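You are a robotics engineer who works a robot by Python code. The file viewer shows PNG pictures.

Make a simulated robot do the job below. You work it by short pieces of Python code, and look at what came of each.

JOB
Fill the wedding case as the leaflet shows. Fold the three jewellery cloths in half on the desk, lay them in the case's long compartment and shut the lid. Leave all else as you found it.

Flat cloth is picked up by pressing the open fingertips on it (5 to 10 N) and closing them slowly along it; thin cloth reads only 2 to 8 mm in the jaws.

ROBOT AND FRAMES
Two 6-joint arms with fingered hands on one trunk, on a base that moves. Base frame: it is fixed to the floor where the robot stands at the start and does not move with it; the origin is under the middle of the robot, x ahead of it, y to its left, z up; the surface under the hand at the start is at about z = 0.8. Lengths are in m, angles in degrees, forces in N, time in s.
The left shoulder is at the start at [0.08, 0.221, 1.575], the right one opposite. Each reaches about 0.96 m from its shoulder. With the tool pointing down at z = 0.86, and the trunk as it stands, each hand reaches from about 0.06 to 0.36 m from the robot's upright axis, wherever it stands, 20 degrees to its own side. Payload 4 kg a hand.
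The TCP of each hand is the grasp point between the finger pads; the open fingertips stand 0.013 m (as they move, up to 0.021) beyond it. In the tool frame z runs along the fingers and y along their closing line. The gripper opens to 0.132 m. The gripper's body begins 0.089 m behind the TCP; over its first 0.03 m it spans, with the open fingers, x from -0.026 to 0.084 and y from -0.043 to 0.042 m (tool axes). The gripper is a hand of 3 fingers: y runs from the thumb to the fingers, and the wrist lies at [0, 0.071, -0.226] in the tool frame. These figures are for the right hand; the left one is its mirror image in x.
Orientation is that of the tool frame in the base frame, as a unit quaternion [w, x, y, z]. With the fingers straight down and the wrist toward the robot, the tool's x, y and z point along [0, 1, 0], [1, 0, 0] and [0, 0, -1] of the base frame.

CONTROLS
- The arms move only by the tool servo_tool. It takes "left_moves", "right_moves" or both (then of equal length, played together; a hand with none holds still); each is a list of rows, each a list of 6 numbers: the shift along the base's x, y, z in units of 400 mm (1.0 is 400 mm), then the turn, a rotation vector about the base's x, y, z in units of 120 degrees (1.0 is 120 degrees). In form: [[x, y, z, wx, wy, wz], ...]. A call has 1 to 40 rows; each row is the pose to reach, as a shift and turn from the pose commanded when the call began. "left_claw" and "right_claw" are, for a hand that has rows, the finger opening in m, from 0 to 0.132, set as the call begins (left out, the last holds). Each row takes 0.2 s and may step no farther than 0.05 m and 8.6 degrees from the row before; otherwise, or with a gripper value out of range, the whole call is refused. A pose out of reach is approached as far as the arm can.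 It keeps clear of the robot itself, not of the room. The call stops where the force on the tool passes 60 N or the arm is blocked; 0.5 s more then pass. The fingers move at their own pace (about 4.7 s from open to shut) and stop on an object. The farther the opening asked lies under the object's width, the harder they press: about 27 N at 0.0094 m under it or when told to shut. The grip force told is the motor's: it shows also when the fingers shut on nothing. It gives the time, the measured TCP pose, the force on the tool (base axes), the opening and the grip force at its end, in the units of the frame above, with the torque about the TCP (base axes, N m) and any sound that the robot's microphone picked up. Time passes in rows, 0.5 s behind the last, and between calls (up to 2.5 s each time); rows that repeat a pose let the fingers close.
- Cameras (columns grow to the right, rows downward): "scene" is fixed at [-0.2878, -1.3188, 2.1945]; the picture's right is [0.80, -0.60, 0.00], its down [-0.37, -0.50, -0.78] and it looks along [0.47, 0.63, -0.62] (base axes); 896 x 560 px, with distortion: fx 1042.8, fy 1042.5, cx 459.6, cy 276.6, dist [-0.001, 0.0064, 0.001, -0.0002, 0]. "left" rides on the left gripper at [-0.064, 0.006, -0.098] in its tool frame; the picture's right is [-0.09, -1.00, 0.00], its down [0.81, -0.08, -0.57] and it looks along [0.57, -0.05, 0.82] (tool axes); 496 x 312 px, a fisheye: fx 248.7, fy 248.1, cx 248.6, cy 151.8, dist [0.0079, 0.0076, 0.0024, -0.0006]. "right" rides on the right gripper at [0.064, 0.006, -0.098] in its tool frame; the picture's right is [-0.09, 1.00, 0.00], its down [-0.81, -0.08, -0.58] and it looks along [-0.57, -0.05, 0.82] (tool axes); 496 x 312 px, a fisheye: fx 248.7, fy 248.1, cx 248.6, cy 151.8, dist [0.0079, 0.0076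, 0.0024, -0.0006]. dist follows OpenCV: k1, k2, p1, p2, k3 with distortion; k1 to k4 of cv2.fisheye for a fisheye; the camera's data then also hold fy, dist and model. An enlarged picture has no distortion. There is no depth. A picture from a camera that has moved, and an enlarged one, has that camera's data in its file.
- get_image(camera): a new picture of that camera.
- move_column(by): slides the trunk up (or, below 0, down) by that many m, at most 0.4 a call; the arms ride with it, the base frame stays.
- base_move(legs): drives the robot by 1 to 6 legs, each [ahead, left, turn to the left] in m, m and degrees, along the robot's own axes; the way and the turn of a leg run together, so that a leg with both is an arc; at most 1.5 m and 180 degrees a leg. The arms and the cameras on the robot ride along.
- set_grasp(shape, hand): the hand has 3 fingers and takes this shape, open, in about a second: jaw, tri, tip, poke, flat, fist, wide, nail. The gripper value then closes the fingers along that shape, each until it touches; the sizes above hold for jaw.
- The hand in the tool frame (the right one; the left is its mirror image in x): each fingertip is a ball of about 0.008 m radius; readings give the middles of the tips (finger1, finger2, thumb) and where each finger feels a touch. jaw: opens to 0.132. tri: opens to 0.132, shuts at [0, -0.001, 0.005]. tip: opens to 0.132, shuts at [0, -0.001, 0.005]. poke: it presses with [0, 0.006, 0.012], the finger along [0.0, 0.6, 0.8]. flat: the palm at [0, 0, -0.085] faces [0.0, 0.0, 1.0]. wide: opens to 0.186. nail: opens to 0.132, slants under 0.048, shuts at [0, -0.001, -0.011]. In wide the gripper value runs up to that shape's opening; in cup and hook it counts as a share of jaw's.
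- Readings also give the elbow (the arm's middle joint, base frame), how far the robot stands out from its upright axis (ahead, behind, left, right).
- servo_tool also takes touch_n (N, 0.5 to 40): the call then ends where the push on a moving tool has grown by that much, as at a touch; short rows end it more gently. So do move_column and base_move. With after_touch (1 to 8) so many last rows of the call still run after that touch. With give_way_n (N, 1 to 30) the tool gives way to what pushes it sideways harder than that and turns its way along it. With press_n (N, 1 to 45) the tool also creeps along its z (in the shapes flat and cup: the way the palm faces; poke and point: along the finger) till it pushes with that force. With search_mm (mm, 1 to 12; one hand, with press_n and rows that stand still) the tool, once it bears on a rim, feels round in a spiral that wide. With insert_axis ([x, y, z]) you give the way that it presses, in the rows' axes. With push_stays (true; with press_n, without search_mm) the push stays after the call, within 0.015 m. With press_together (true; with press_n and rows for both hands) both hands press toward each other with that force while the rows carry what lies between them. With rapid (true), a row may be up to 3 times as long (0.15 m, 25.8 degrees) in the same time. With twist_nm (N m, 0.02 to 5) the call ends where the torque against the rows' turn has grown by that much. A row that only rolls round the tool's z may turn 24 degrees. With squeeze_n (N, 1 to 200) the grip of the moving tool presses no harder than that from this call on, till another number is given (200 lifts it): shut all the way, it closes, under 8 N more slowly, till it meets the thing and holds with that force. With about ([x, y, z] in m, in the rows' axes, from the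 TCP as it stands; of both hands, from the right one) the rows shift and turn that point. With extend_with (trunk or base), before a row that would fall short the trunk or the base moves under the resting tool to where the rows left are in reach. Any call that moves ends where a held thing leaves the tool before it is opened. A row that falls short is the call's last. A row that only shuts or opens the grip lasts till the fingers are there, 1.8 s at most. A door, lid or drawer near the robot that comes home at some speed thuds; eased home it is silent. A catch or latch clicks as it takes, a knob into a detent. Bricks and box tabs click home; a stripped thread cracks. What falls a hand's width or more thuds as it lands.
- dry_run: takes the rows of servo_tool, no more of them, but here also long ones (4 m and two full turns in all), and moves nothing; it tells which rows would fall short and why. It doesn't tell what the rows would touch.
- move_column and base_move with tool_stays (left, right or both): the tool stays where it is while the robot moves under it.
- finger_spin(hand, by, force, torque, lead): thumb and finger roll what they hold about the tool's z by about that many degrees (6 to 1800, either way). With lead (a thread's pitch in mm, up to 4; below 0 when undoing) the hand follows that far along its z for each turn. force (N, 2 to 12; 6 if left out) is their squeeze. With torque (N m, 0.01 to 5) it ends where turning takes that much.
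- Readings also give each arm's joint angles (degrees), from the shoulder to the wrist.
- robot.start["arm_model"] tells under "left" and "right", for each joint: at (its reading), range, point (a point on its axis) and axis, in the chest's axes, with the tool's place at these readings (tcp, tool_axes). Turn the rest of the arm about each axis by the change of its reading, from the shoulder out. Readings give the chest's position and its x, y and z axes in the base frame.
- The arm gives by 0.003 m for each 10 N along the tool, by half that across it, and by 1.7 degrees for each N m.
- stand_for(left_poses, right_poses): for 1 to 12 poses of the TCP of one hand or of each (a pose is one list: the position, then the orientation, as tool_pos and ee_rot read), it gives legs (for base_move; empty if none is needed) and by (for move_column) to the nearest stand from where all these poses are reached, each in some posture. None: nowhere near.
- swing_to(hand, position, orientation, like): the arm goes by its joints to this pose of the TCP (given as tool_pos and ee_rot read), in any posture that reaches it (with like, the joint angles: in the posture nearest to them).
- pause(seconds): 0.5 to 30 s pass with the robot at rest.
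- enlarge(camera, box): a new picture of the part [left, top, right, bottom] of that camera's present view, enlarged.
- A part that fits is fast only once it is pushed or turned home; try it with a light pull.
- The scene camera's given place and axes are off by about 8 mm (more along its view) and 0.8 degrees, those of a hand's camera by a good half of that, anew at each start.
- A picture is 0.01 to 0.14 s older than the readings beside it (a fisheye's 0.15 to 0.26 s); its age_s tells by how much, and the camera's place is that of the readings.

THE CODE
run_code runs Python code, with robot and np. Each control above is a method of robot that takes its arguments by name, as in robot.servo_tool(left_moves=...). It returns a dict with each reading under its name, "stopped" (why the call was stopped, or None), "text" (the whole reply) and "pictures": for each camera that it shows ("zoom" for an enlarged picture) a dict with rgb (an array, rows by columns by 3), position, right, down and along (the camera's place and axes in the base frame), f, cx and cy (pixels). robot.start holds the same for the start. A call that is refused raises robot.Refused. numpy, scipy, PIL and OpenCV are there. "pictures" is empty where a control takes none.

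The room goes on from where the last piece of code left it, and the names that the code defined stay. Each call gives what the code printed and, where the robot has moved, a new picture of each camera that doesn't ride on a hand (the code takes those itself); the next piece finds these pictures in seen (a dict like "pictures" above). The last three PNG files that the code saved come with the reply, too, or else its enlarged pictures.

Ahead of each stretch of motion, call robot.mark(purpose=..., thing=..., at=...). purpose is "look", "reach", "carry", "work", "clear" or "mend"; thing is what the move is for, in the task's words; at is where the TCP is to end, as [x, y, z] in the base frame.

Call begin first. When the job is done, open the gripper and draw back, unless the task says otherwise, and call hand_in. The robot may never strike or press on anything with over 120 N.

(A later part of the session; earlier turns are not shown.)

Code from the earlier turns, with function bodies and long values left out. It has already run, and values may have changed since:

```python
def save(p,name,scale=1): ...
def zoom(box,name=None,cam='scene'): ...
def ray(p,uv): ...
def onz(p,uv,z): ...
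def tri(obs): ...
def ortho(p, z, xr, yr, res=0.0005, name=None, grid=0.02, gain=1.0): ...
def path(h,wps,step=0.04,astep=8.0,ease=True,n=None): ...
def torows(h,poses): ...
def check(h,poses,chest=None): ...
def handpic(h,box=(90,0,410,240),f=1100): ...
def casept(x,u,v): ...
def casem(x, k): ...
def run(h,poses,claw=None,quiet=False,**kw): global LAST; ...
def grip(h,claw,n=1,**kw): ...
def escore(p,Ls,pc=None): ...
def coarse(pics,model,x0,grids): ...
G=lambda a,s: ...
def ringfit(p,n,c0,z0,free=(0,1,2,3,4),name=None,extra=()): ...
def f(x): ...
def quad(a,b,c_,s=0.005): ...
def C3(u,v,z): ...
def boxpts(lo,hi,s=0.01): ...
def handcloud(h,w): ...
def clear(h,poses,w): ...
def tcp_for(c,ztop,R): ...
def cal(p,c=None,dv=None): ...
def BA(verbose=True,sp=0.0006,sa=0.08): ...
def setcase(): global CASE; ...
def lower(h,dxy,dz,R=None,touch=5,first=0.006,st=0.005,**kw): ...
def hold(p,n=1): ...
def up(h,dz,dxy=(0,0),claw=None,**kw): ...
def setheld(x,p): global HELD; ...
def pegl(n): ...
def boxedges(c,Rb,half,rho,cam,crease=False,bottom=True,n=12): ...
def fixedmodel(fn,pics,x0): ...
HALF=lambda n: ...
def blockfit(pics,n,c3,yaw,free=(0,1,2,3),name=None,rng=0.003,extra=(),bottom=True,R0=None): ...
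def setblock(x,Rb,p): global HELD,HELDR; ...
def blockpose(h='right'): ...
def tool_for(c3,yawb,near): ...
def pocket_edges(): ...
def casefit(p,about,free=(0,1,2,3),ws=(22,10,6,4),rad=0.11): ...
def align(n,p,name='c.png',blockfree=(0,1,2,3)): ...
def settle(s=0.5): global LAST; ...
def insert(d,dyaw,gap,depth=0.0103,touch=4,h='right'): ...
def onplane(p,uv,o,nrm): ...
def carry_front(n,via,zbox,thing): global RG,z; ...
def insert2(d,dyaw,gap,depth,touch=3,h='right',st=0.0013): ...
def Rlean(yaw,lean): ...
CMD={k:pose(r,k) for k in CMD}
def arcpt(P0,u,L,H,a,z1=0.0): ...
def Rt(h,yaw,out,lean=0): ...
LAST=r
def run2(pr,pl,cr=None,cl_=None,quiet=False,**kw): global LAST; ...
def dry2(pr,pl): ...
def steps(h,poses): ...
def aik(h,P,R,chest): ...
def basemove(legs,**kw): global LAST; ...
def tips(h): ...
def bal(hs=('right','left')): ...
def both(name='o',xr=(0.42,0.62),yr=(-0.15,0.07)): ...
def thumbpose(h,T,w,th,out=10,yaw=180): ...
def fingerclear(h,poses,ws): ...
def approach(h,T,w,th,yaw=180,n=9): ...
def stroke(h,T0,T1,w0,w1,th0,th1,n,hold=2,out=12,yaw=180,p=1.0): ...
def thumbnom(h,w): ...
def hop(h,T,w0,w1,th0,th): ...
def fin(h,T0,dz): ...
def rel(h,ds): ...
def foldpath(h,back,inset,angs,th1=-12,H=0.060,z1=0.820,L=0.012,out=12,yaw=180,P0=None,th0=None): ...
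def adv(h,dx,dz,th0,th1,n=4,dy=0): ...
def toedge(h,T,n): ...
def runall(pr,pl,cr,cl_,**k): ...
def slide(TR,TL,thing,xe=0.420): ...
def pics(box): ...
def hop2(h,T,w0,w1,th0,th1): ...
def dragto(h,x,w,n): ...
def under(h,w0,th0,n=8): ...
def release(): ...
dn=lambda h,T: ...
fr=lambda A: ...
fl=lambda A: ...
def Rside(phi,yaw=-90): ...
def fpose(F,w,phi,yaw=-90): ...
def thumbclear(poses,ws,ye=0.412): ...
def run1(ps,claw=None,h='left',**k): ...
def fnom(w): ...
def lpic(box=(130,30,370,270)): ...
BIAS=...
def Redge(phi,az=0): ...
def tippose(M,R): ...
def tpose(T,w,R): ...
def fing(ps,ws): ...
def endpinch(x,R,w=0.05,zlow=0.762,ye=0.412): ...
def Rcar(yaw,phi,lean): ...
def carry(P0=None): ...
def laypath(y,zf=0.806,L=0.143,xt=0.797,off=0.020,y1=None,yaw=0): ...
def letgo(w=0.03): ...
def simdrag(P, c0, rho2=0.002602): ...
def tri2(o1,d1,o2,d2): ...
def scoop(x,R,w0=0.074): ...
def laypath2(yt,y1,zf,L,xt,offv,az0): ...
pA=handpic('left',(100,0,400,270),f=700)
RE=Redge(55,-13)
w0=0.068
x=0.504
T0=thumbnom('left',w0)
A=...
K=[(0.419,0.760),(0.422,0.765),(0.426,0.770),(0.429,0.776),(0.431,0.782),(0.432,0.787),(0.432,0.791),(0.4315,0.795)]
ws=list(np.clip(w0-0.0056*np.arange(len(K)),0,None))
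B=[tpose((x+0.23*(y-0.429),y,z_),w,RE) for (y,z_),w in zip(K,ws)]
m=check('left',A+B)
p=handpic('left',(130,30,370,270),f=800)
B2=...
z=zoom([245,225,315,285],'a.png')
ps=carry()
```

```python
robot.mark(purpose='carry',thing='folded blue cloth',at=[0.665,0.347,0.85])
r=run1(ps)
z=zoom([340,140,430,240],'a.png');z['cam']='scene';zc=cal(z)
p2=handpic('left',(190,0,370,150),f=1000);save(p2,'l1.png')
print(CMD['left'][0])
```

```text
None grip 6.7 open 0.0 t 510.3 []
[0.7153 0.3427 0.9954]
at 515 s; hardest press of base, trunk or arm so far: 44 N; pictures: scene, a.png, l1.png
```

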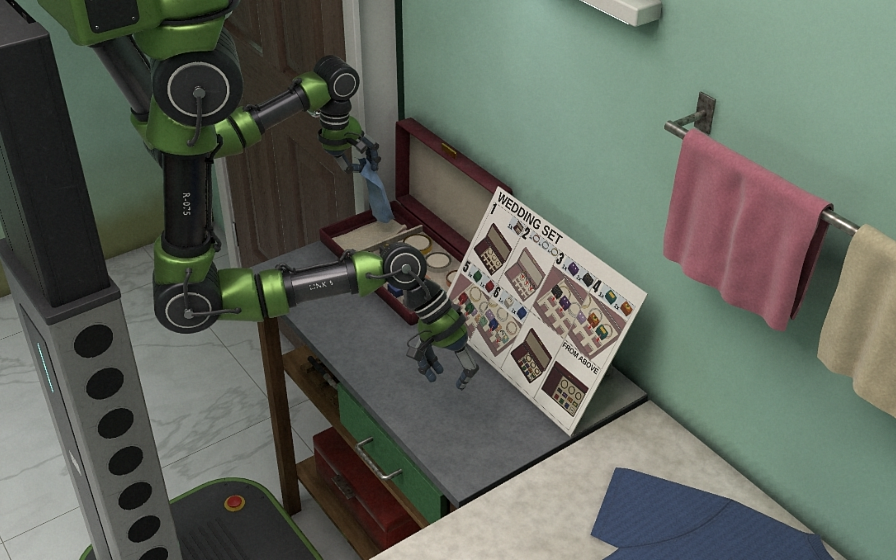

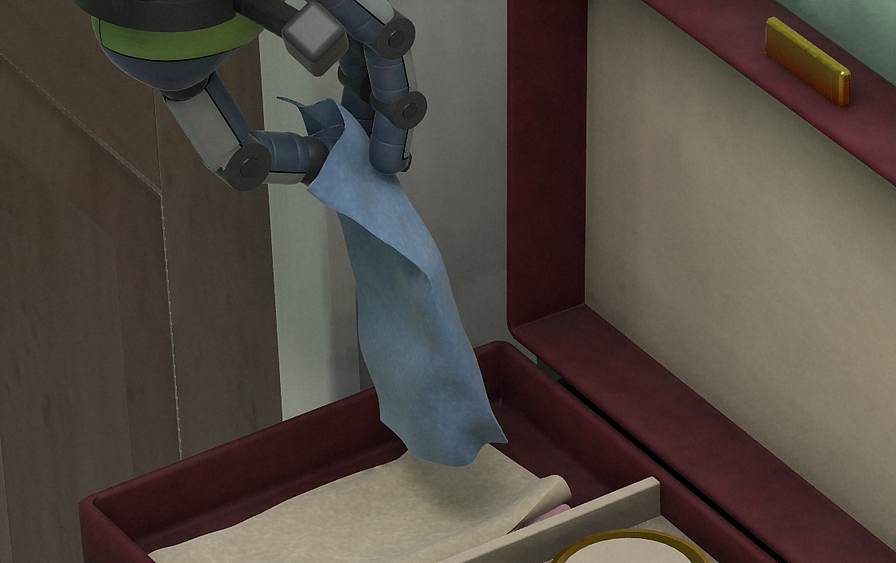

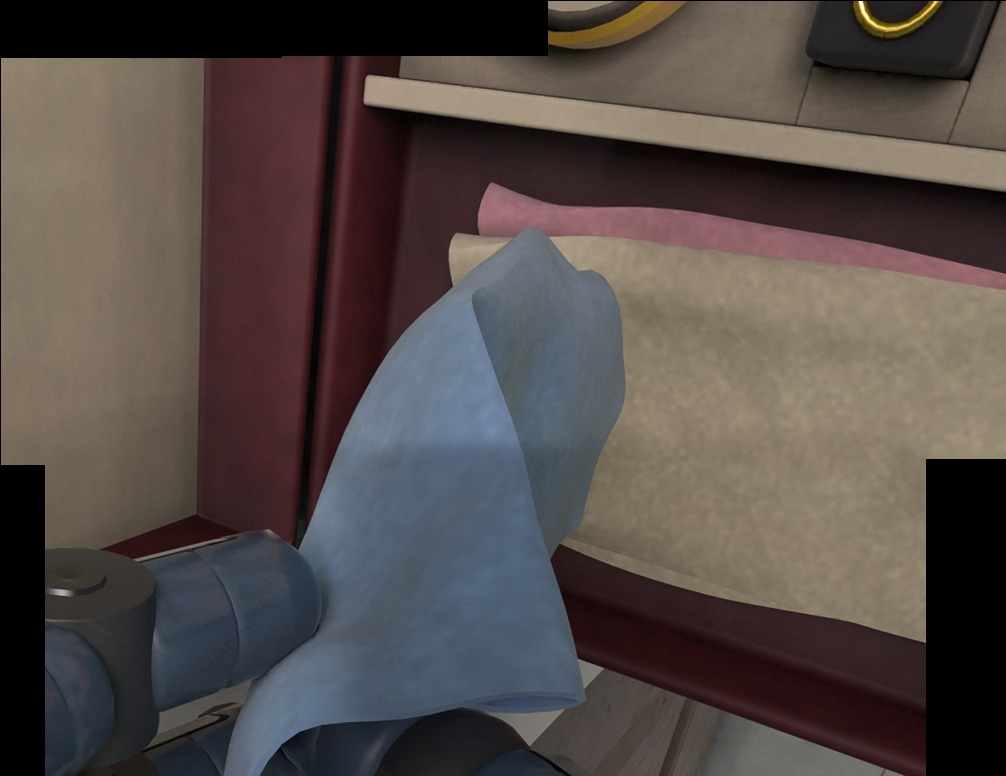

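```python
c2=cal(p2)
for a,b in (((507,441),(533,229)),((465,466),(603,275)),((415,458),(624,385)),((381,420),(581,524)),((430,273),(476,296)),((307,189),(584,699))):
    X,e=tri([(zc,a),(c2,b)]);print(np.round(X,4),np.round(e,4))
```

```text
[0.7531 0.3037 0.8621] [0.0012 0.0012]
[0.7389 0.3112 0.8524] [0. 0.]
[0.7296 0.3322 0.8485] [0.0007 0.0007]
[0.7332 0.3645 0.8473] [0.0004 0.0004]
[0.7202 0.3018 0.9553] [0.001 0.001]
[0.6839 0.3265 0.9949] [0.0003 0.0003]
at 515 s; hardest press of base, trunk or arm so far: 44 N; pictures: none, as the robot has not moved
```

```python
ps=laypath2(0.350,0.349,0.8125,0.145,0.802,(0.023,-0.009),-11)
m=check('left',ps);print(steps('left',ps),np.round([p[0] for p in ps],3));clear('left',ps,0.0);assert m>1
r=run1(ps[:8])
z=zoom([340,150,430,245],'a.png');z['cam']='scene'
p=handpic('left',(170,0,410,200),f=800);save(p,'l1.png')
ortho(cal(p),0.818,(0.68,0.83),(0.27,0.42),res=0.0002,name='b.png',grid=0.01)
```

```text
rows 13 min margin 5.7 at 0 [  -3.   14.    0.   88.    0. -109.    0.] end [ -3.  11.   0.  69.   1. -95.   3.] max dq 5.0
(np.float64(0.0288), np.float64(3.3)) [[0.727 0.347 0.992]
 [0.745 0.353 0.988]
 [0.763 0.359 0.983]
 [0.775 0.363 0.98 ]
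 [0.781 0.363 0.964]
 [0.772 0.363 0.956]
 [0.762 0.362 0.95 ]
 [0.739 0.358 0.935]
 [0.717 0.355 0.917]
 [0.699 0.352 0.897]
 [0.683 0.35  0.876]
 [0.672 0.349 0.86 ]
 [0.666 0.349 0.848]]
clearance mm {}
None grip 6.8 open 0.0 t 519.9 []
at 526 s; hardest press of base, trunk or arm so far: 44 N; pictures: scene, a.png, l1.png, b.png
```

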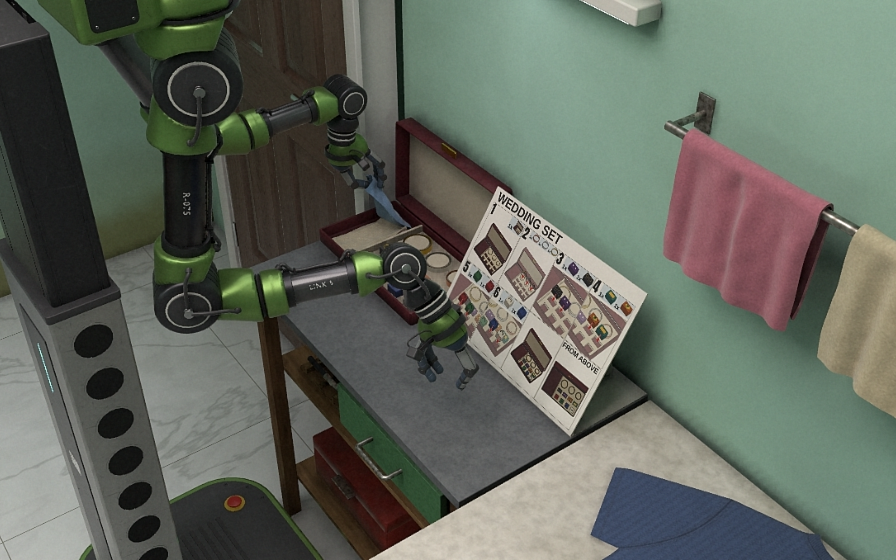

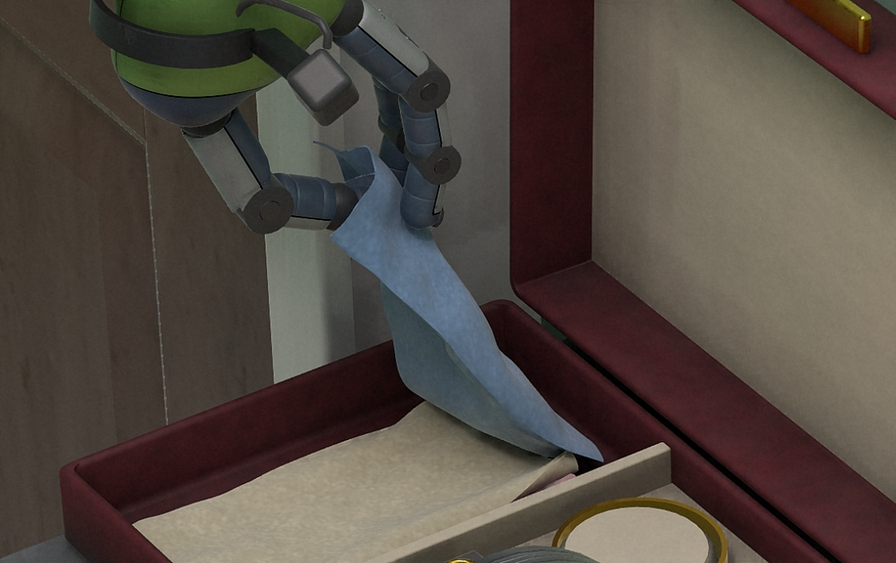

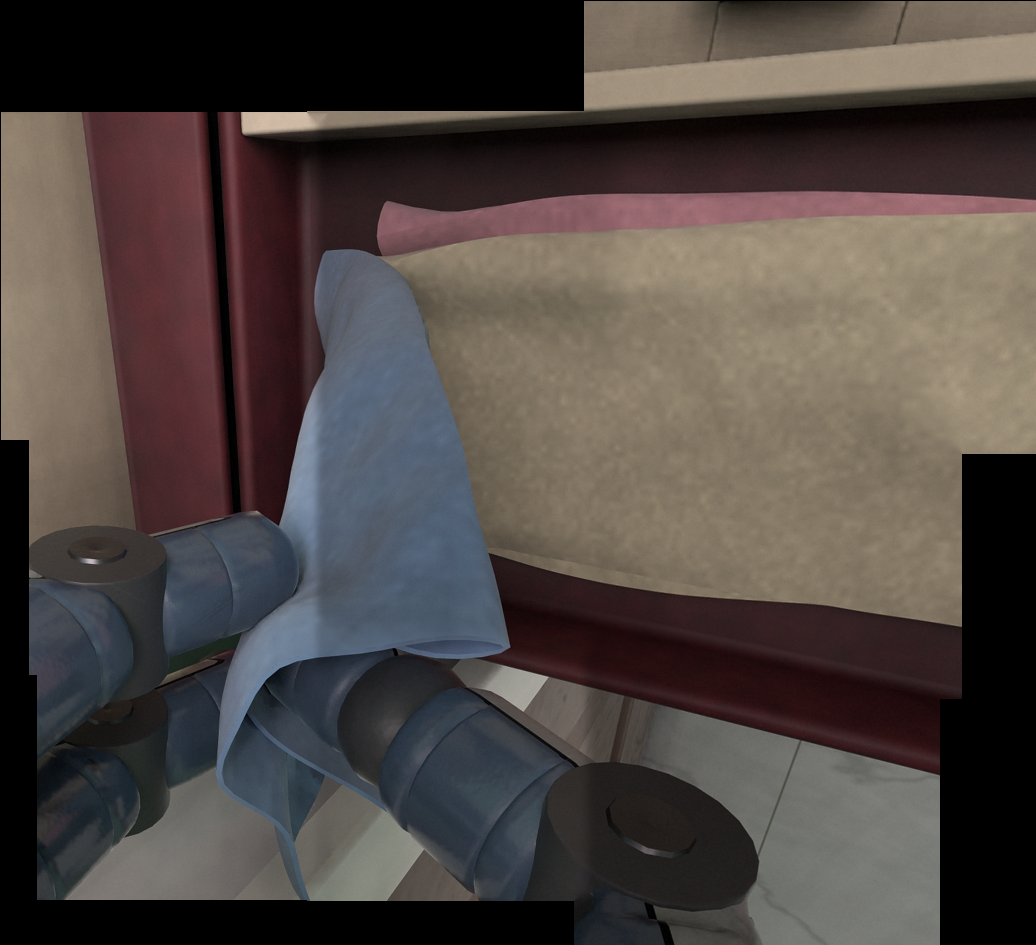

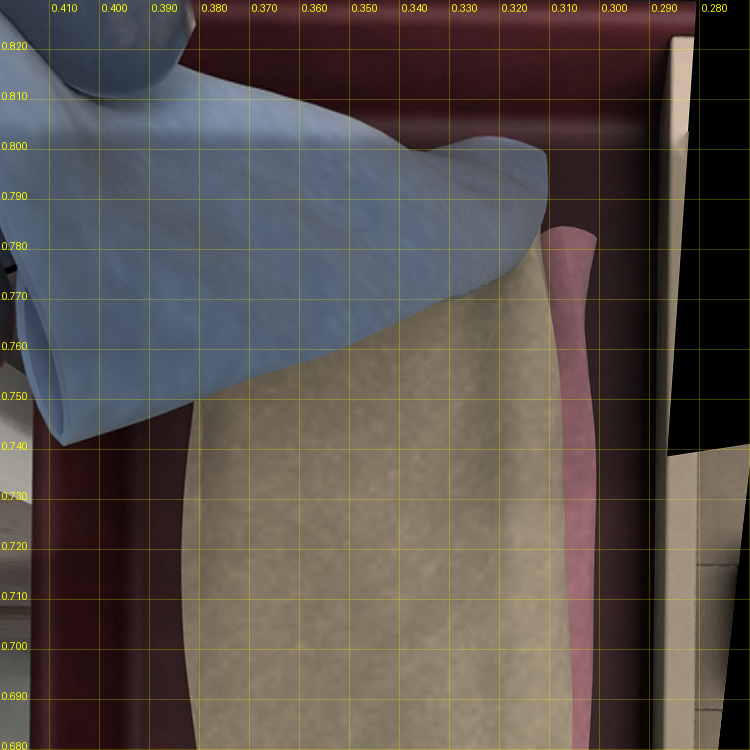

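```python
r=run1(ps[8:])
bal(('left',))
z=zoom([310,170,430,260],'a.png');z['cam']='scene'
p=handpic('left',(60,0,410,240),f=600);save(p,'l1.png')
ortho(cal(z),0.820,(0.60,0.83),(0.27,0.42),res=0.0003,name='b.png',grid=0.01)
```

```text
None grip 6.8 open 0.0 t 530.9 []
left F [ 0.5  0.6 -0.8] cop rel TCP mm [ -48. -317.] tips rel [[7.1, -12.5, 46.0], [8.6, 12.0, 44.4], [-3.0, 0.7, 41.1]] open 0.0
[]
at 531 s; hardest press of base, trunk or arm so far: 44 N; pictures: scene, a.png, l1.png, b.png
```

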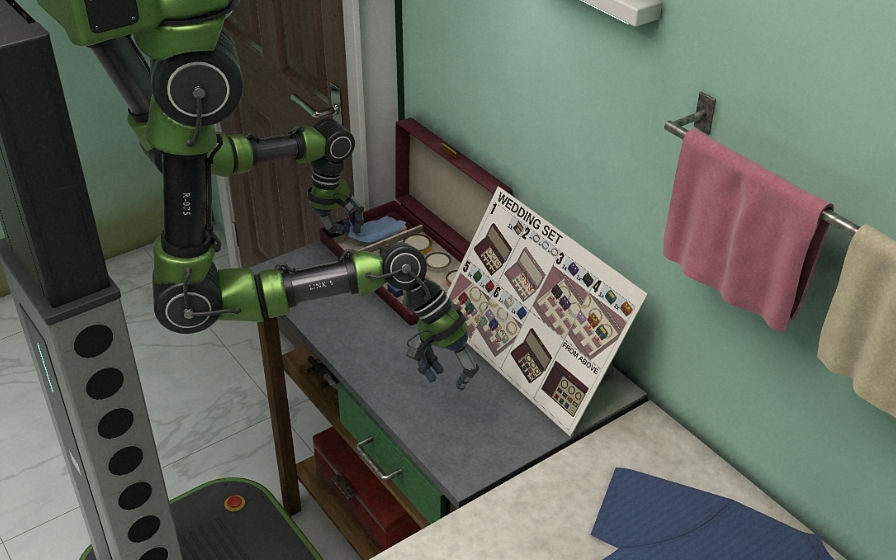

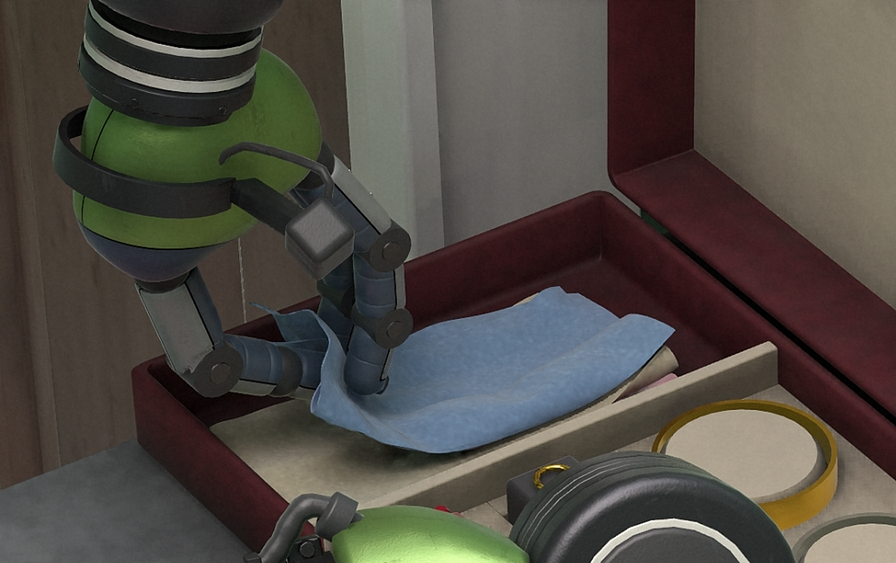

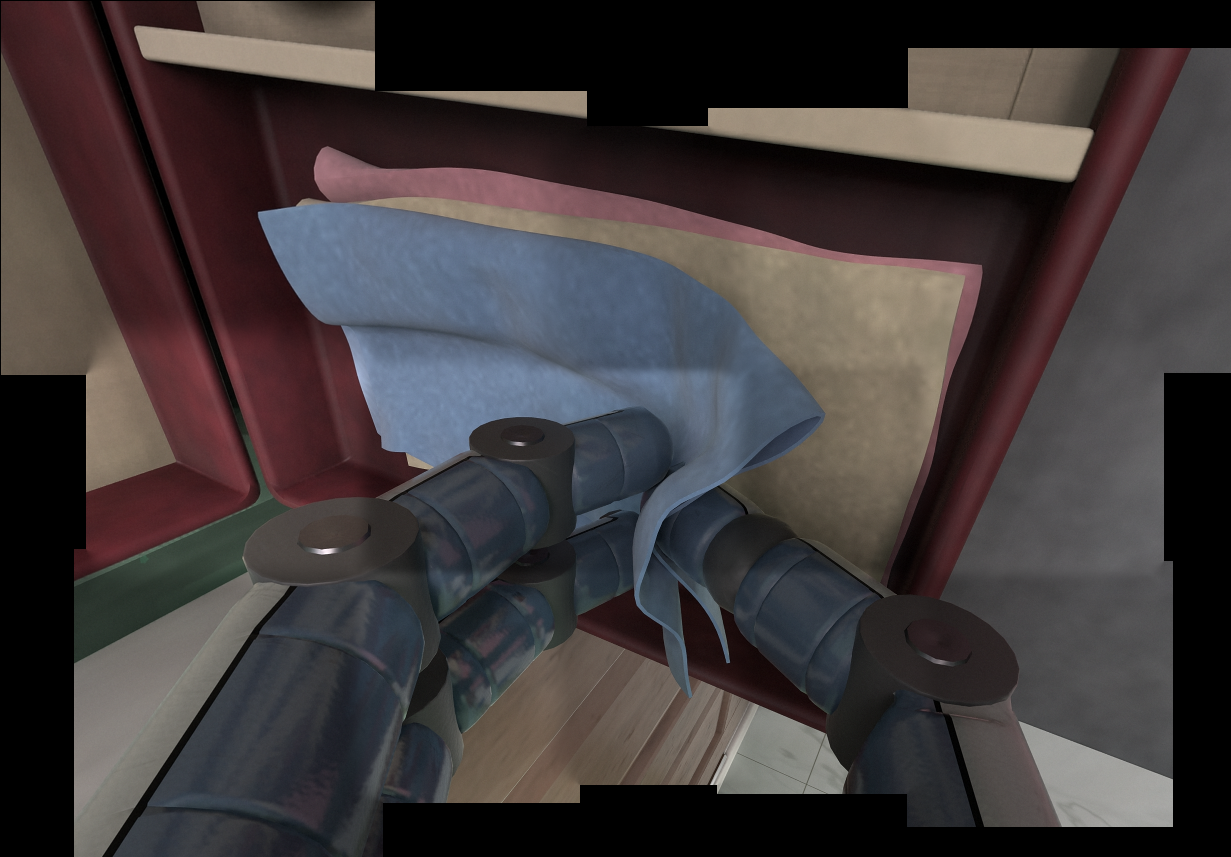

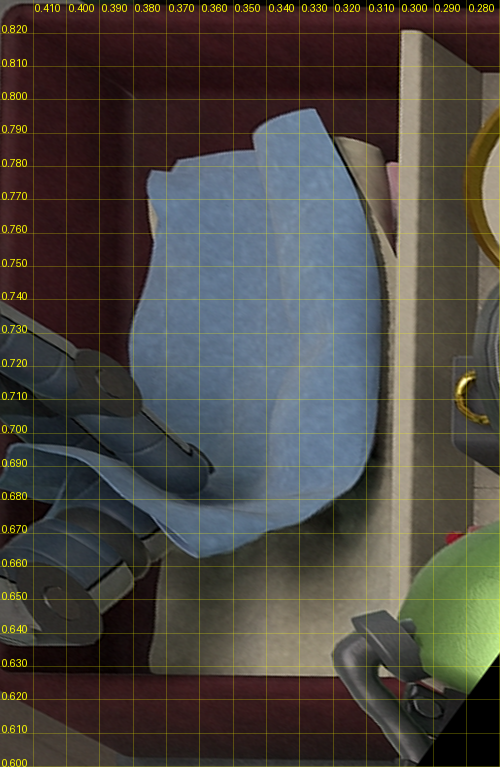

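```python
robot.mark(purpose='clear',thing='folded blue cloth',at=[0.62,0.349,0.915])
ps=letgo();m=check('left',ps);print(steps('left',ps));assert m>1
r=run1(ps,0.03)
z=zoom([310,170,430,260],'a.png');z['cam']='scene'
p=handpic('left',(60,0,410,240),f=600);save(p,'l1.png')
ortho(cal(p),0.820,(0.60,0.83),(0.27,0.42),res=0.0003,name='b.png',grid=0.01)
```

```text
rows 10 min margin 6.4 at 9 [  -3.    2.    0.   91.    1. -109.    4.] end [  -3.    2.    0.   91.    1. -109.    4.] max dq 5.0
(np.float64(0.0197), np.float64(0.0))
None grip 0.1 open 0.0297 t 534.0 []
at 534 s; hardest press of base, trunk or arm so far: 44 N; pictures: scene, a.png, l1.png, b.png
```

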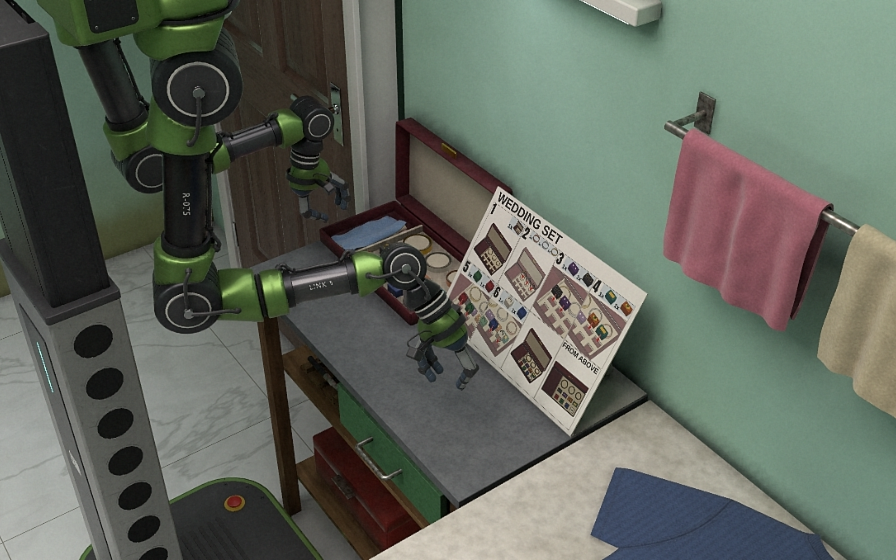

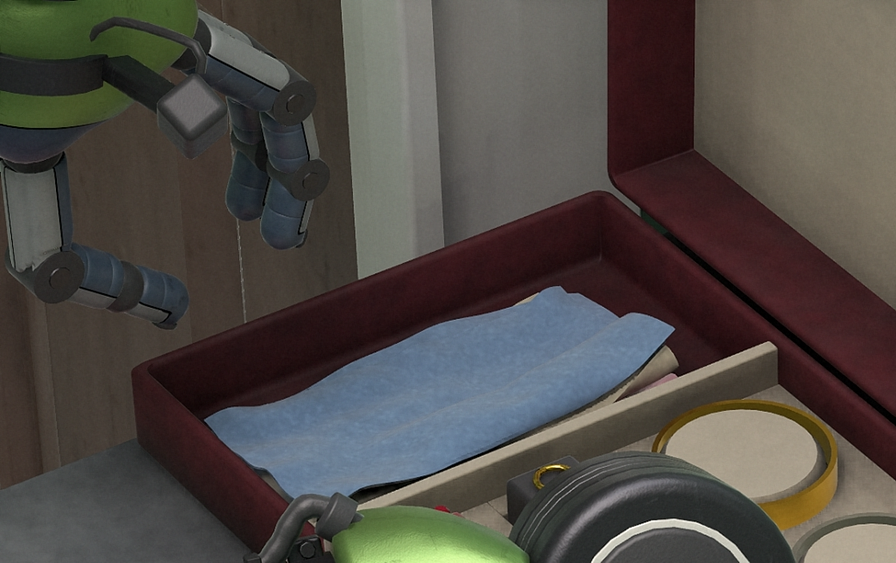

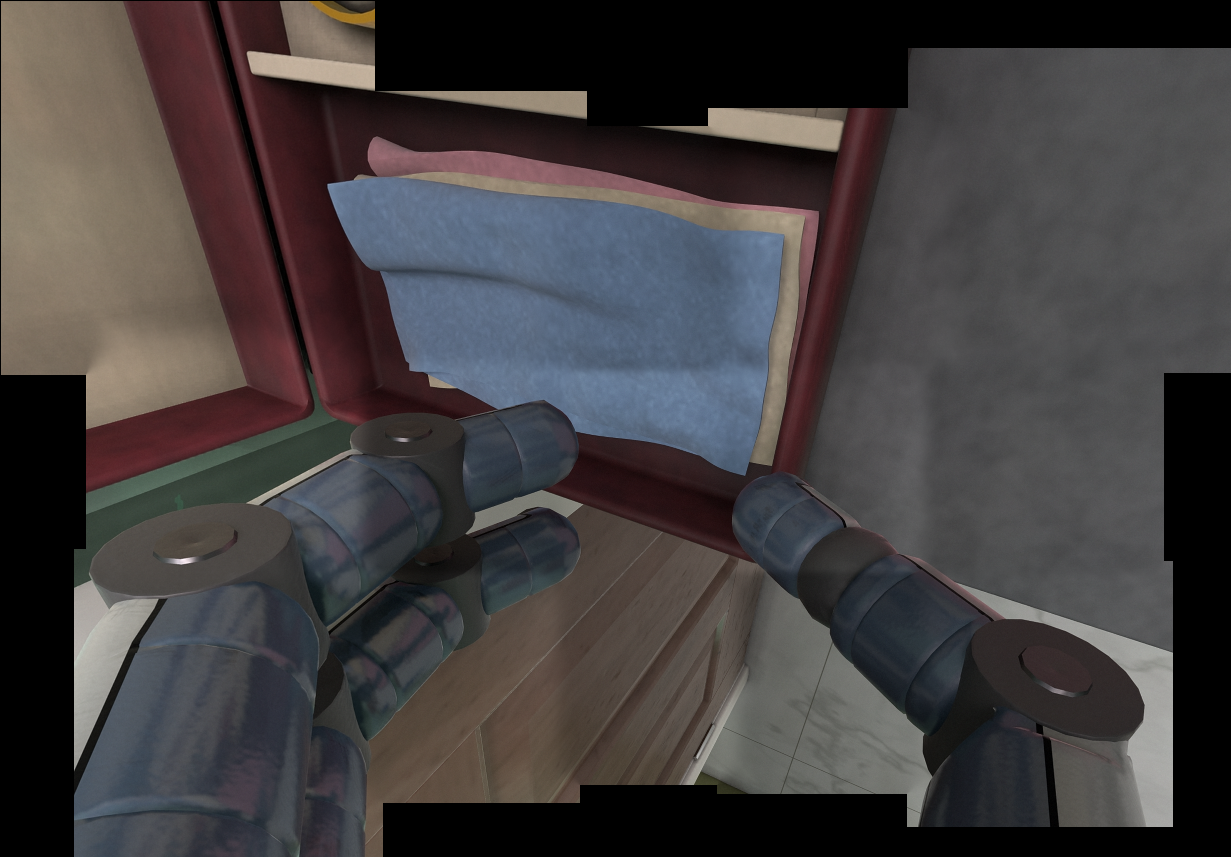

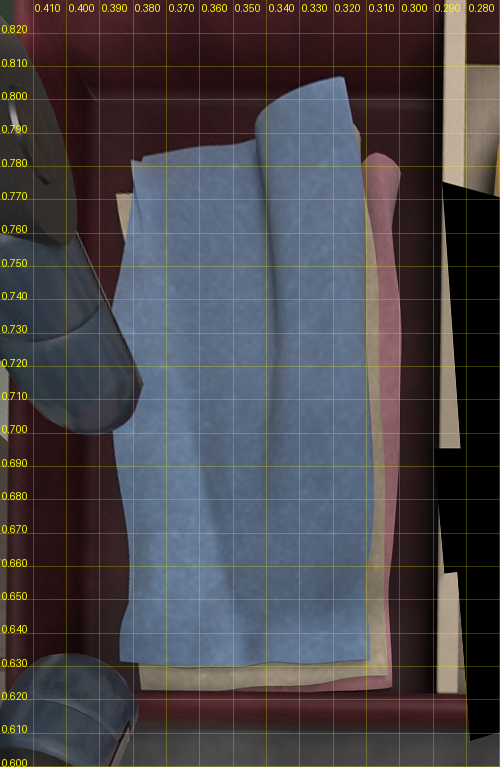

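```python
zc=cal(z);pc=cal(p)
for a,b in (((675,328),(328,185)),((630,313),(375,268)),((205,414),(745,474))):
    X,e=tri([(zc,a),(pc,b)]);print(np.round(X,4),np.round(e,4))
ch=np.array(LAST['chest position'])
for h in ('left','right'):
  for yaw in (0,180):
    for nm,P,ls in (('start',(0.84,0.22,1.047),(0,10,20,30)),('mid',(0.675,0.22,1.0),(30,45,60)),('end',(0.603,0.22,0.85),(60,70,80))):
        print(h,yaw,nm,[(l,int(aik(h,np.array(P),Rlean(yaw,l),ch)[1]),np.round(aik(h,np.array(P),Rlean(yaw,l),ch)[0][[3,5,6]]).tolist()) for l in ls])
z=zoom([390,110,520,270],'a.png');z['cam']='scene'
zt=zoom([430,135,475,165],'c.png');zt['cam']='scene'
```

```text
[0.7909 0.315  0.8309] [0.0013 0.0013]
[0.789  0.3425 0.8214] [0.0001 0.0001]
[0.6322 0.3842 0.8187] [0.0001 0.0001]
left 0 start [(0, -79, [12.0, -116.0, 13.0]), (10, -39, [12.0, -105.0, 13.0]), (20, 6, [38.0, -108.0, 14.0]), (30, 8, [57.0, -106.0, 15.0])]
left 0 mid [(30, 0, [93.0, -114.0, 21.0]), (45, 16, [100.0, -99.0, 22.0]), (60, 34, [102.0, -80.0, 25.0])]
left 0 end [(60, 56, [82.0, -56.0, 36.0]), (70, 55, [77.0, -44.0, 48.0]), (80, 47, [70.0, -34.0, 68.0])]
left 180 start [(0, 8, [63.0, -60.0, -163.0]), (10, 11, [72.0, -53.0, -161.0]), (20, 16, [78.0, -44.0, -156.0]), (30, 25, [80.0, -33.0, -147.0])]
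left 180 mid [(30, 39, [102.0, -37.0, -133.0]), (45, 49, [98.0, -29.0, -94.0]), (60, 39, [88.0, -38.0, -54.0])]
left 180 end [(60, 28, [52.0, -64.0, -31.0]), (70, 3, [26.0, -85.0, -20.0]), (80, -54, [12.0, -101.0, -16.0])]
right 0 start [(0, -117, [12.0, -114.0, 24.0]), (10, -79, [12.0, -105.0, 23.0]), (20, -43, [12.0, -95.0, 24.0]), (30, 8, [30.0, -93.0, 26.0])]
right 0 mid [(30, 6, [78.0, -109.0, 36.0]), (45, 18, [86.0, -97.0, 38.0]), (60, 33, [89.0, -82.0, 42.0])]
right 0 end [(60, 44, [67.0, -59.0, 57.0]), (70, 39, [61.0, -51.0, 69.0]), (80, 29, [52.0, -45.0, 87.0])]
right 180 start [(0, 19, [41.0, -54.0, -146.0]), (10, 29, [54.0, -51.0, -142.0]), (20, 36, [61.0, -45.0, -135.0]), (30, 42, [65.0, -39.0, -123.0])]
right 180 mid [(30, 56, [88.0, -49.0, -115.0]), (45, 60, [84.0, -47.0, -90.0]), (60, 51, [74.0, -54.0, -66.0])]
right 180 end [(60, -21, [12.0, -81.0, -29.0]), (70, -56, [12.0, -91.0, -28.0]), (80, -93, [12.0, -101.0, -27.0])]
at 534 s; hardest press of base, trunk or arm so far: 44 N; pictures: a.png, c.png
```

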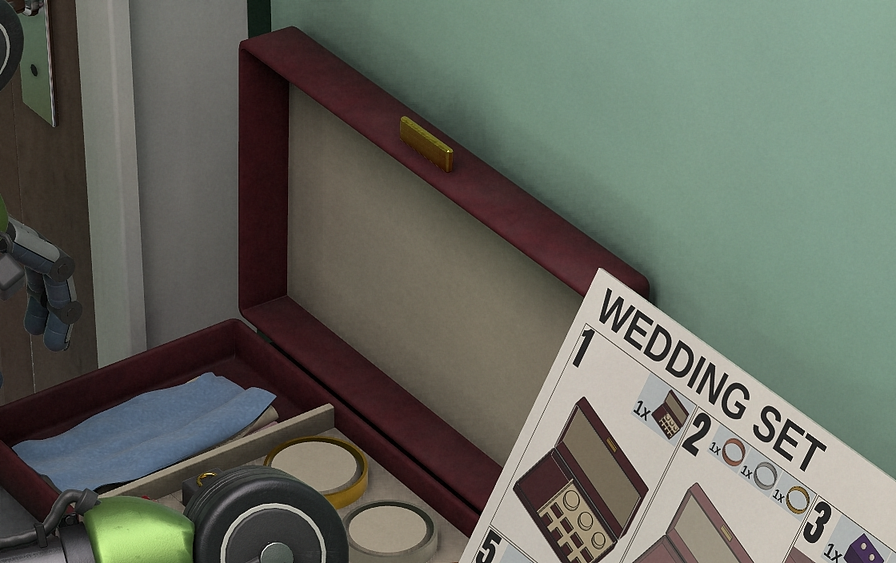

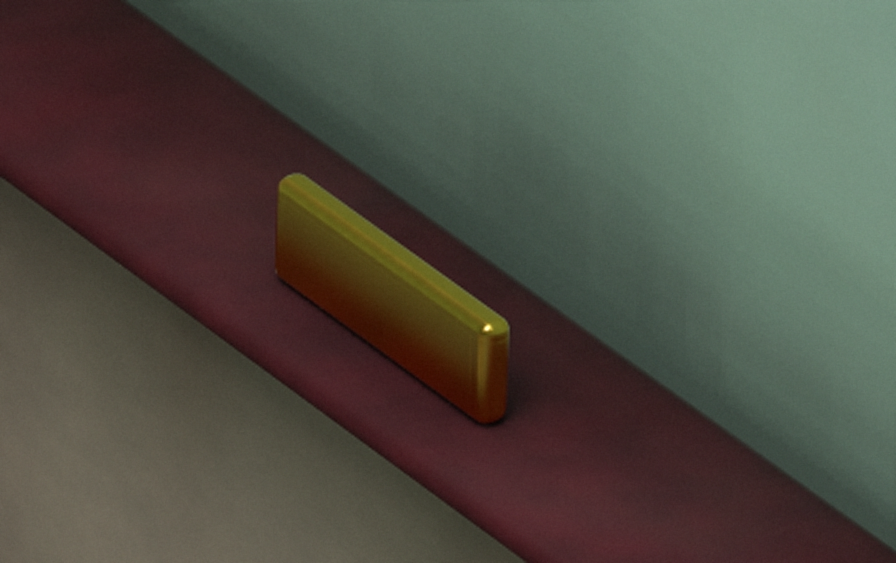

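```python
z1=zoom([385,190,425,215],'a.png');z1['cam']='scene'
z2=zoom([385,110,425,135],'b.png');z2['cam']='scene'
ph=handpic('left',(40,60,200,200),f=1100);save(ph,'l1.png')
```

```text
at 534 s; hardest press of base, trunk or arm so far: 44 N; pictures: a.png, b.png, l1.png
```

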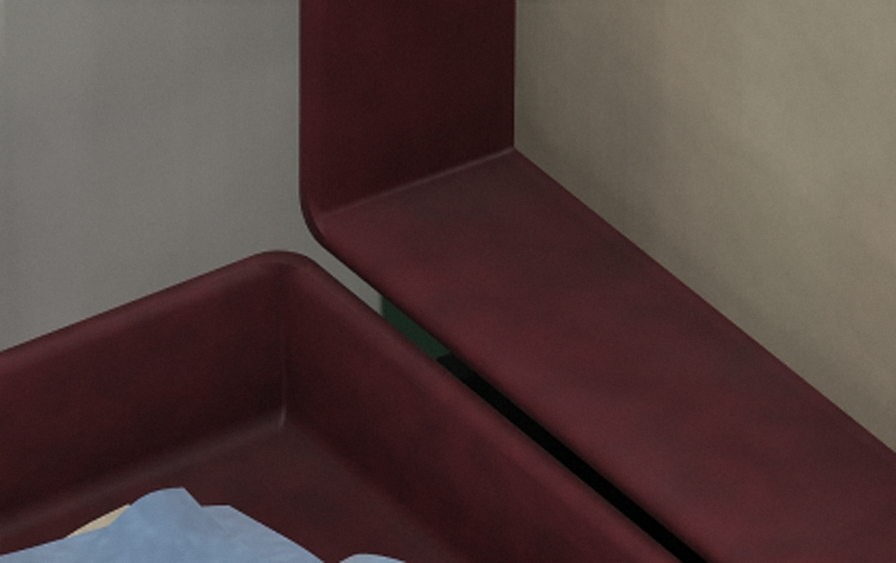

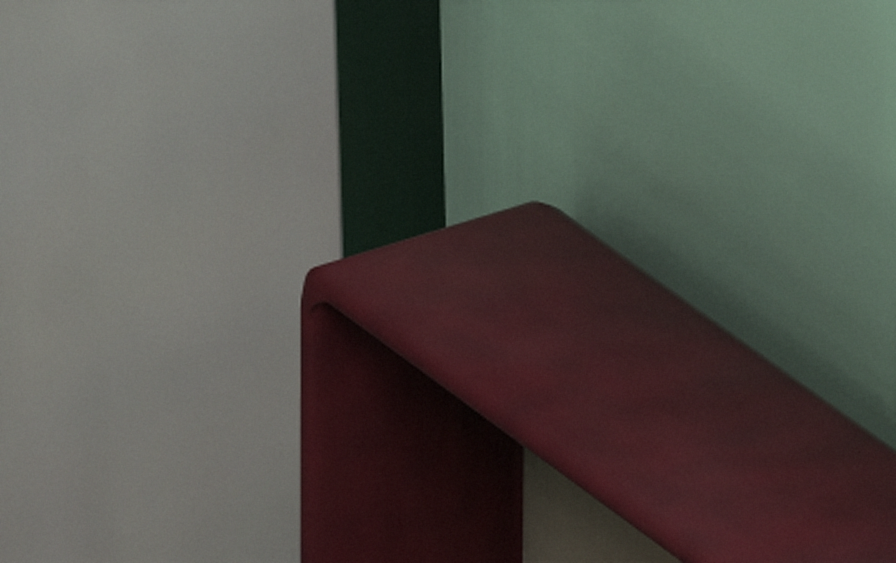

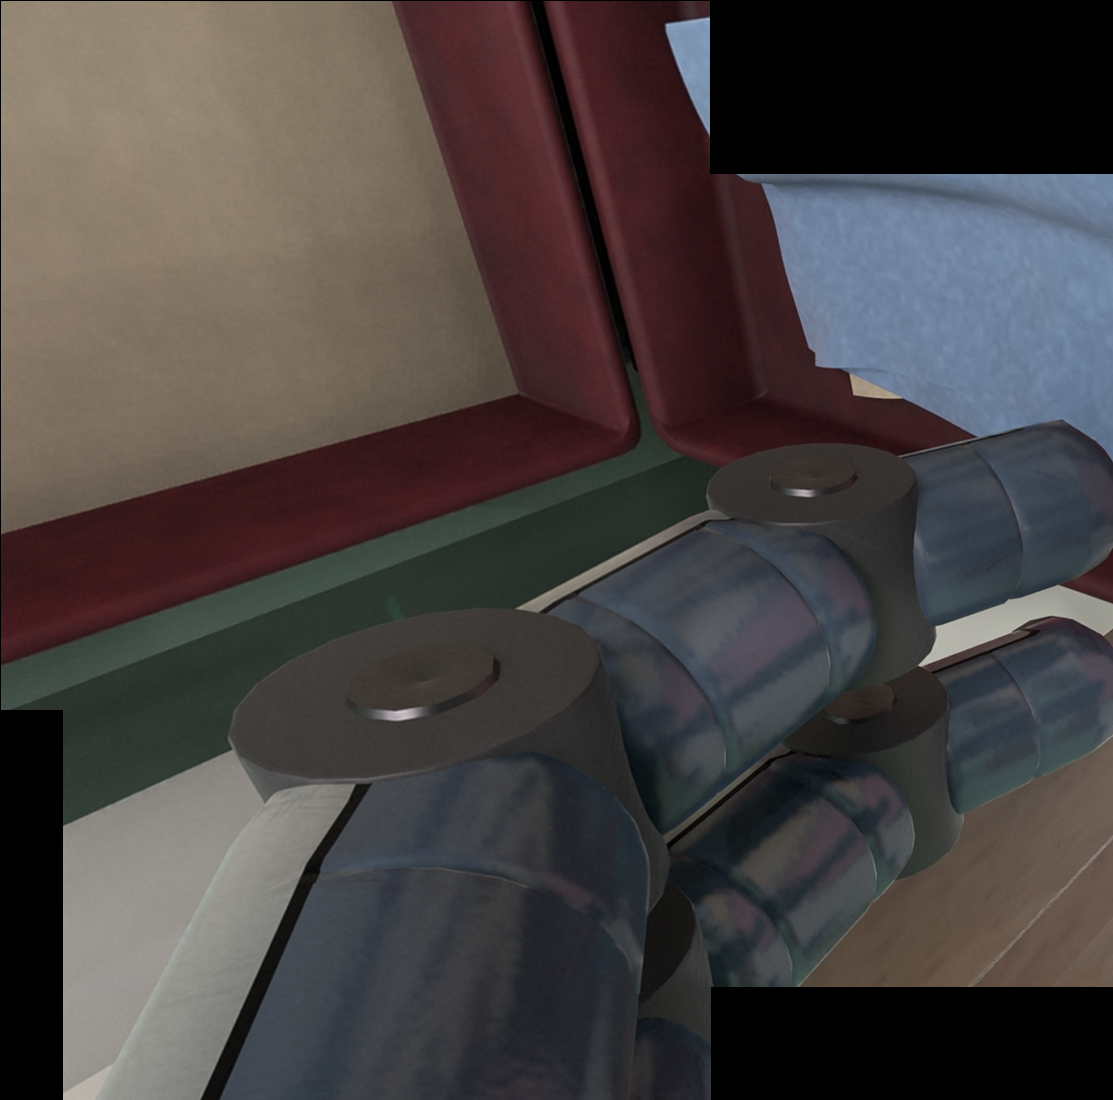

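```python
c1=cal(z1);c2_=cal(z2);ch_=cal(ph)
for nm,a,b in (('lid inner back corner',(514,149),(519,394)),('lid rim inner corner',(320,220),(621,430)),('case rim inner corner',(288,268),(672,432)),('case floor corner',(281,427),(762,396))):
    X,e=tri([(c1,a),(ch_,b)]);print(nm,np.round(X,4),np.round(e,4))
def ony(p,uv,y):
    d=ray(p,uv);o=np.array(p['position'],float);t=(y-o[1])/d[:,1];return o+d*t[:,None]
print('top rim inner corner',ony(c2_,(318,302),0.399),'top outer',ony(c2_,(305,268),0.405),'top back',ony(c2_,(538,199),0.405))
zf=zoom([315,215,355,250],'a.png');zf['cam']='scene'
ct=cal(zt)
for y0 in (0.222,):
  print('tab near face bottom mid',ony(ct,(378,348),y0),'top mid near',ony(ct,(380,258),y0),'top mid far',ony(ct,(403,245),y0))
```

```text
lid inner back corner [0.8559 0.3976 0.8404] [0.0022 0.0022]
lid rim inner corner [0.8207 0.3977 0.8412] [0.0021 0.0021]
case rim inner corner [0.8165 0.4004 0.8323] [0.0017 0.0017]
case floor corner [0.8131 0.3981 0.8069] [0.0026 0.0026]
top rim inner corner [[0.82878645 0.399      1.03393639]] top outer [[0.83068372 0.405      1.036112  ]] top back [[0.87131174 0.405      1.03384941]]
tab near face bottom mid [[0.84045774 0.222      1.03742692]] top mid near [[0.84083903 0.222      1.05153249]] top mid far [[0.84473373 0.222      1.05219784]]
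at 534 s; hardest press of base, trunk or arm so far: 44 N; pictures: a.png
```

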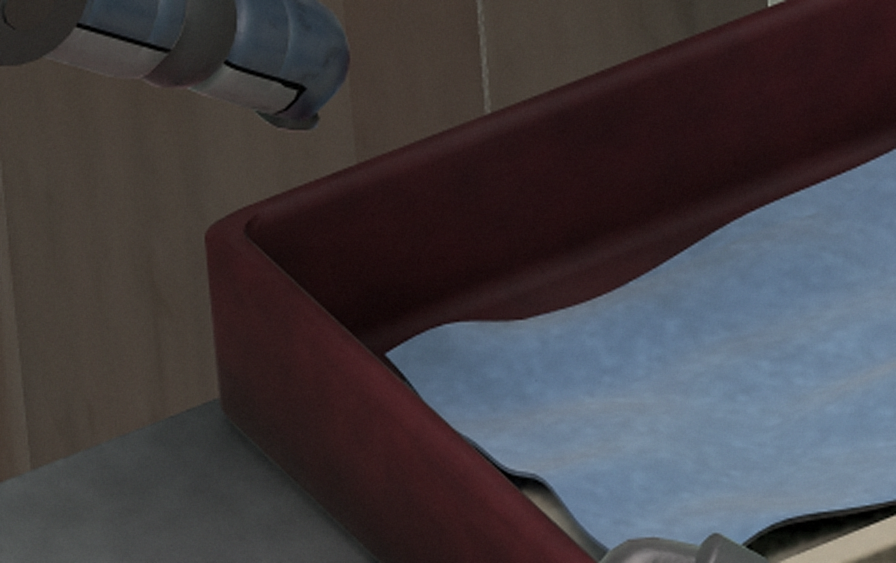

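```python
cf=cal(zf)
print('front rim inner corner',ony(cf,(247,228),0.399),'outer',ony(cf,(212,228),0.405), 'bottom outer',onz(cf,(222,412),0.80))
print('back rim inner',ony(c1,(288,268),0.399),'lid bottom inner',ony(c1,(320,220),0.399))
print(tri([(cf,(247,228)),(pc,(748,547))]))
```

```text
front rim inner corner [[0.61890865 0.399      0.83560072]] outer [[0.61640558 0.405      0.83323721]] bottom outer [[0.61569156 0.40599697 0.8       ]]
back rim inner [[0.81533252 0.399      0.83144729]] lid bottom inner [[0.82139936 0.399      0.83771559]]
(array([0.62324098, 0.40618161, 0.82957485]), [np.float64(0.0004951020248417404), np.float64(0.0004951020248414622)])
at 534 s; hardest press of base, trunk or arm so far: 44 N; pictures: none, as the robot has not moved
```

```python
def planeof(p,a,b):
    d=ray(p,[a,b]);n=np.cross(d[0],d[1]);n/=np.linalg.norm(n);return n,n@np.array(p['position'])
n1,d1=planeof(c2_,(440,5),(446,225));n2,d2=planeof(ch_,(2,710),(690,458))
for z_ in (0.85,0.95,1.05):
    print(z_,np.linalg.solve(np.array([n1[:2],n2[:2]]),[d1-n1[2]*z_,d2-n2[2]*z_]))
zw=zoom([600,360,700,440],'a.png');zw['cam']='scene'
```

```text
0.85 [0.87663856 0.43843863]
0.95 [0.87548052 0.43601291]
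1.05 [0.87432249 0.43358719]
at 534 s; hardest press of base, trunk or arm so far: 44 N; pictures: a.png
```

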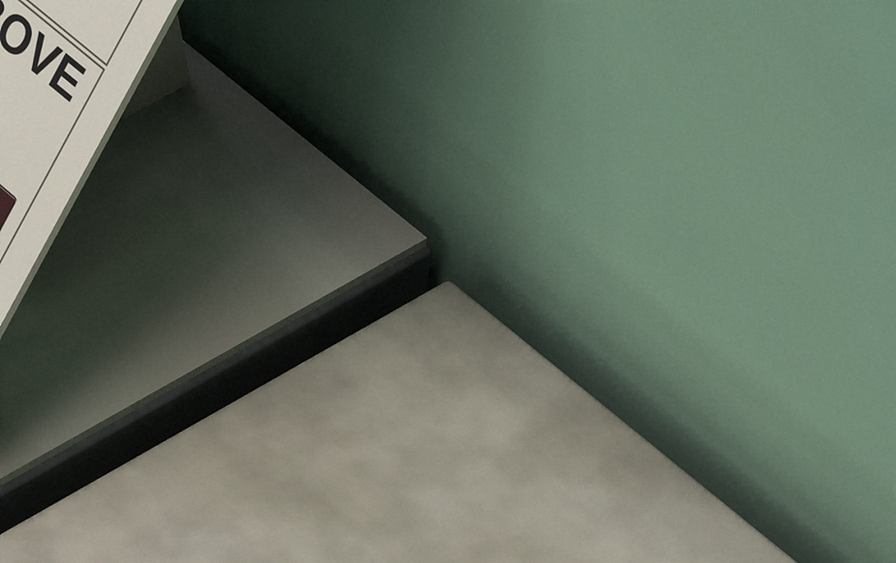

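```python
print('desk back corner',onz(cal(zw),(427,238),0.8))
HG=np.array([0.8205,0.222,0.833]);UW=0.2051;VT=0.014
def eu(a): a=np.radians(a);return np.array([-np.cos(a),0,np.sin(a)])
def ev(a): a=np.radians(a);return np.array([np.sin(a),0,np.cos(a)])
def Fpose(F,w,le):
    R=Rlean(0,le);return (np.array(F)-R@np.array([0,w/2+.008,.005]),R)
def lidF(a,u=0.010,v=0.0107): return HG+(UW+u)*eu(a)+(VT+v)*ev(a)
print(lidF(92.2))
W0=0.036
robot.mark(purpose='reach',thing="lid's tab",at=list(Fpose(lidF(92.2),W0,40)[0]))
ps=path('left',[((0.68,0.29,1.0),Rlean(0,38)),Fpose((0.83,0.222,1.075),W0,40)],step=0.035)
m=check('left',ps);print(steps('left',ps),[int(aik('left',P_,R_,ch)[1]) for P_,R_ in ps]);clear('left',ps,W0)
arc=[Fpose(lidF(a),0.02,le) for a,le in ((92,40),(80,38),(70,37),(60,37),(50,40),(40,50),(30,60),(20,68),(10,71),(0,72))]
print([int(aik('left',P_,R_,ch)[1]) for P_,R_ in arc])
d=robot.dry_run(left_moves=torows('left',ps+arc));print(d['text'][:400])
```

```text
desk back corner [[ 0.85950479 -0.38929762  0.8       ]]
[0.85343901 0.222      1.04699327]
rows 8 min margin 5.9 at 4 [ -14.   13.    0.   95.    0. -109.   14.] end [ -16.   27.    0.   79.    0. -106.   16.] max dq 6.0
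(np.float64(0.0415), np.float64(4.4)) [5, 5, 7, 6, 5, 6, 7, 8]
clearance mm {'fingers/lid': (28, 6)}
[15, 8, 5, 5, 9, 25, 42, 52, 52, 52]
every row is in reach
left fingertips at the last pose, as now bent (base frame): [[0.607, 0.211, 0.862], [0.607, 0.235, 0.862], [0.592, 0.223, 0.818]]
at 534 s; hardest press of base, trunk or arm so far: 44 N; pictures: scene
```

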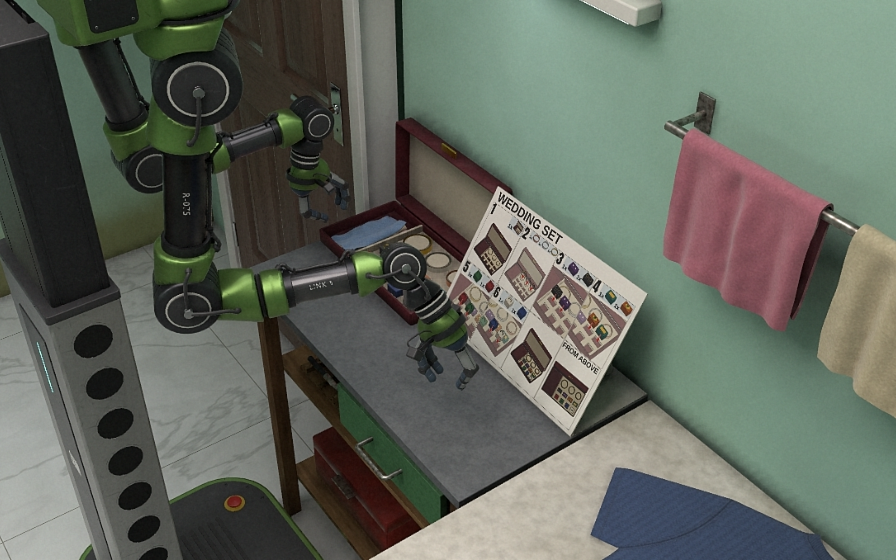

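```python
r=run1(ps,W0)
BIAS['left']=(np.array(LAST['left_contact_force']),np.array(LAST['left_torque']))
pl=handpic('left',(130,20,370,260),f=800);save(pl,'l1.png')
zt2=zoom([405,115,485,175],'a.png');zt2['cam']='scene'
pw=handpic('left',(240,0,496,312),f=450);save(pw,'l2.png')
print(np.round(tips('left'),4))
```

```text
None grip 0.0 open 0.0352 t 536.7 []
[[0.8308 0.2119 1.0757]
 [0.8304 0.2354 1.0752]
 [0.7886 0.2233 1.0422]]
at 537 s; hardest press of base, trunk or arm so far: 44 N; pictures: scene, l1.png, a.png, l2.png
```

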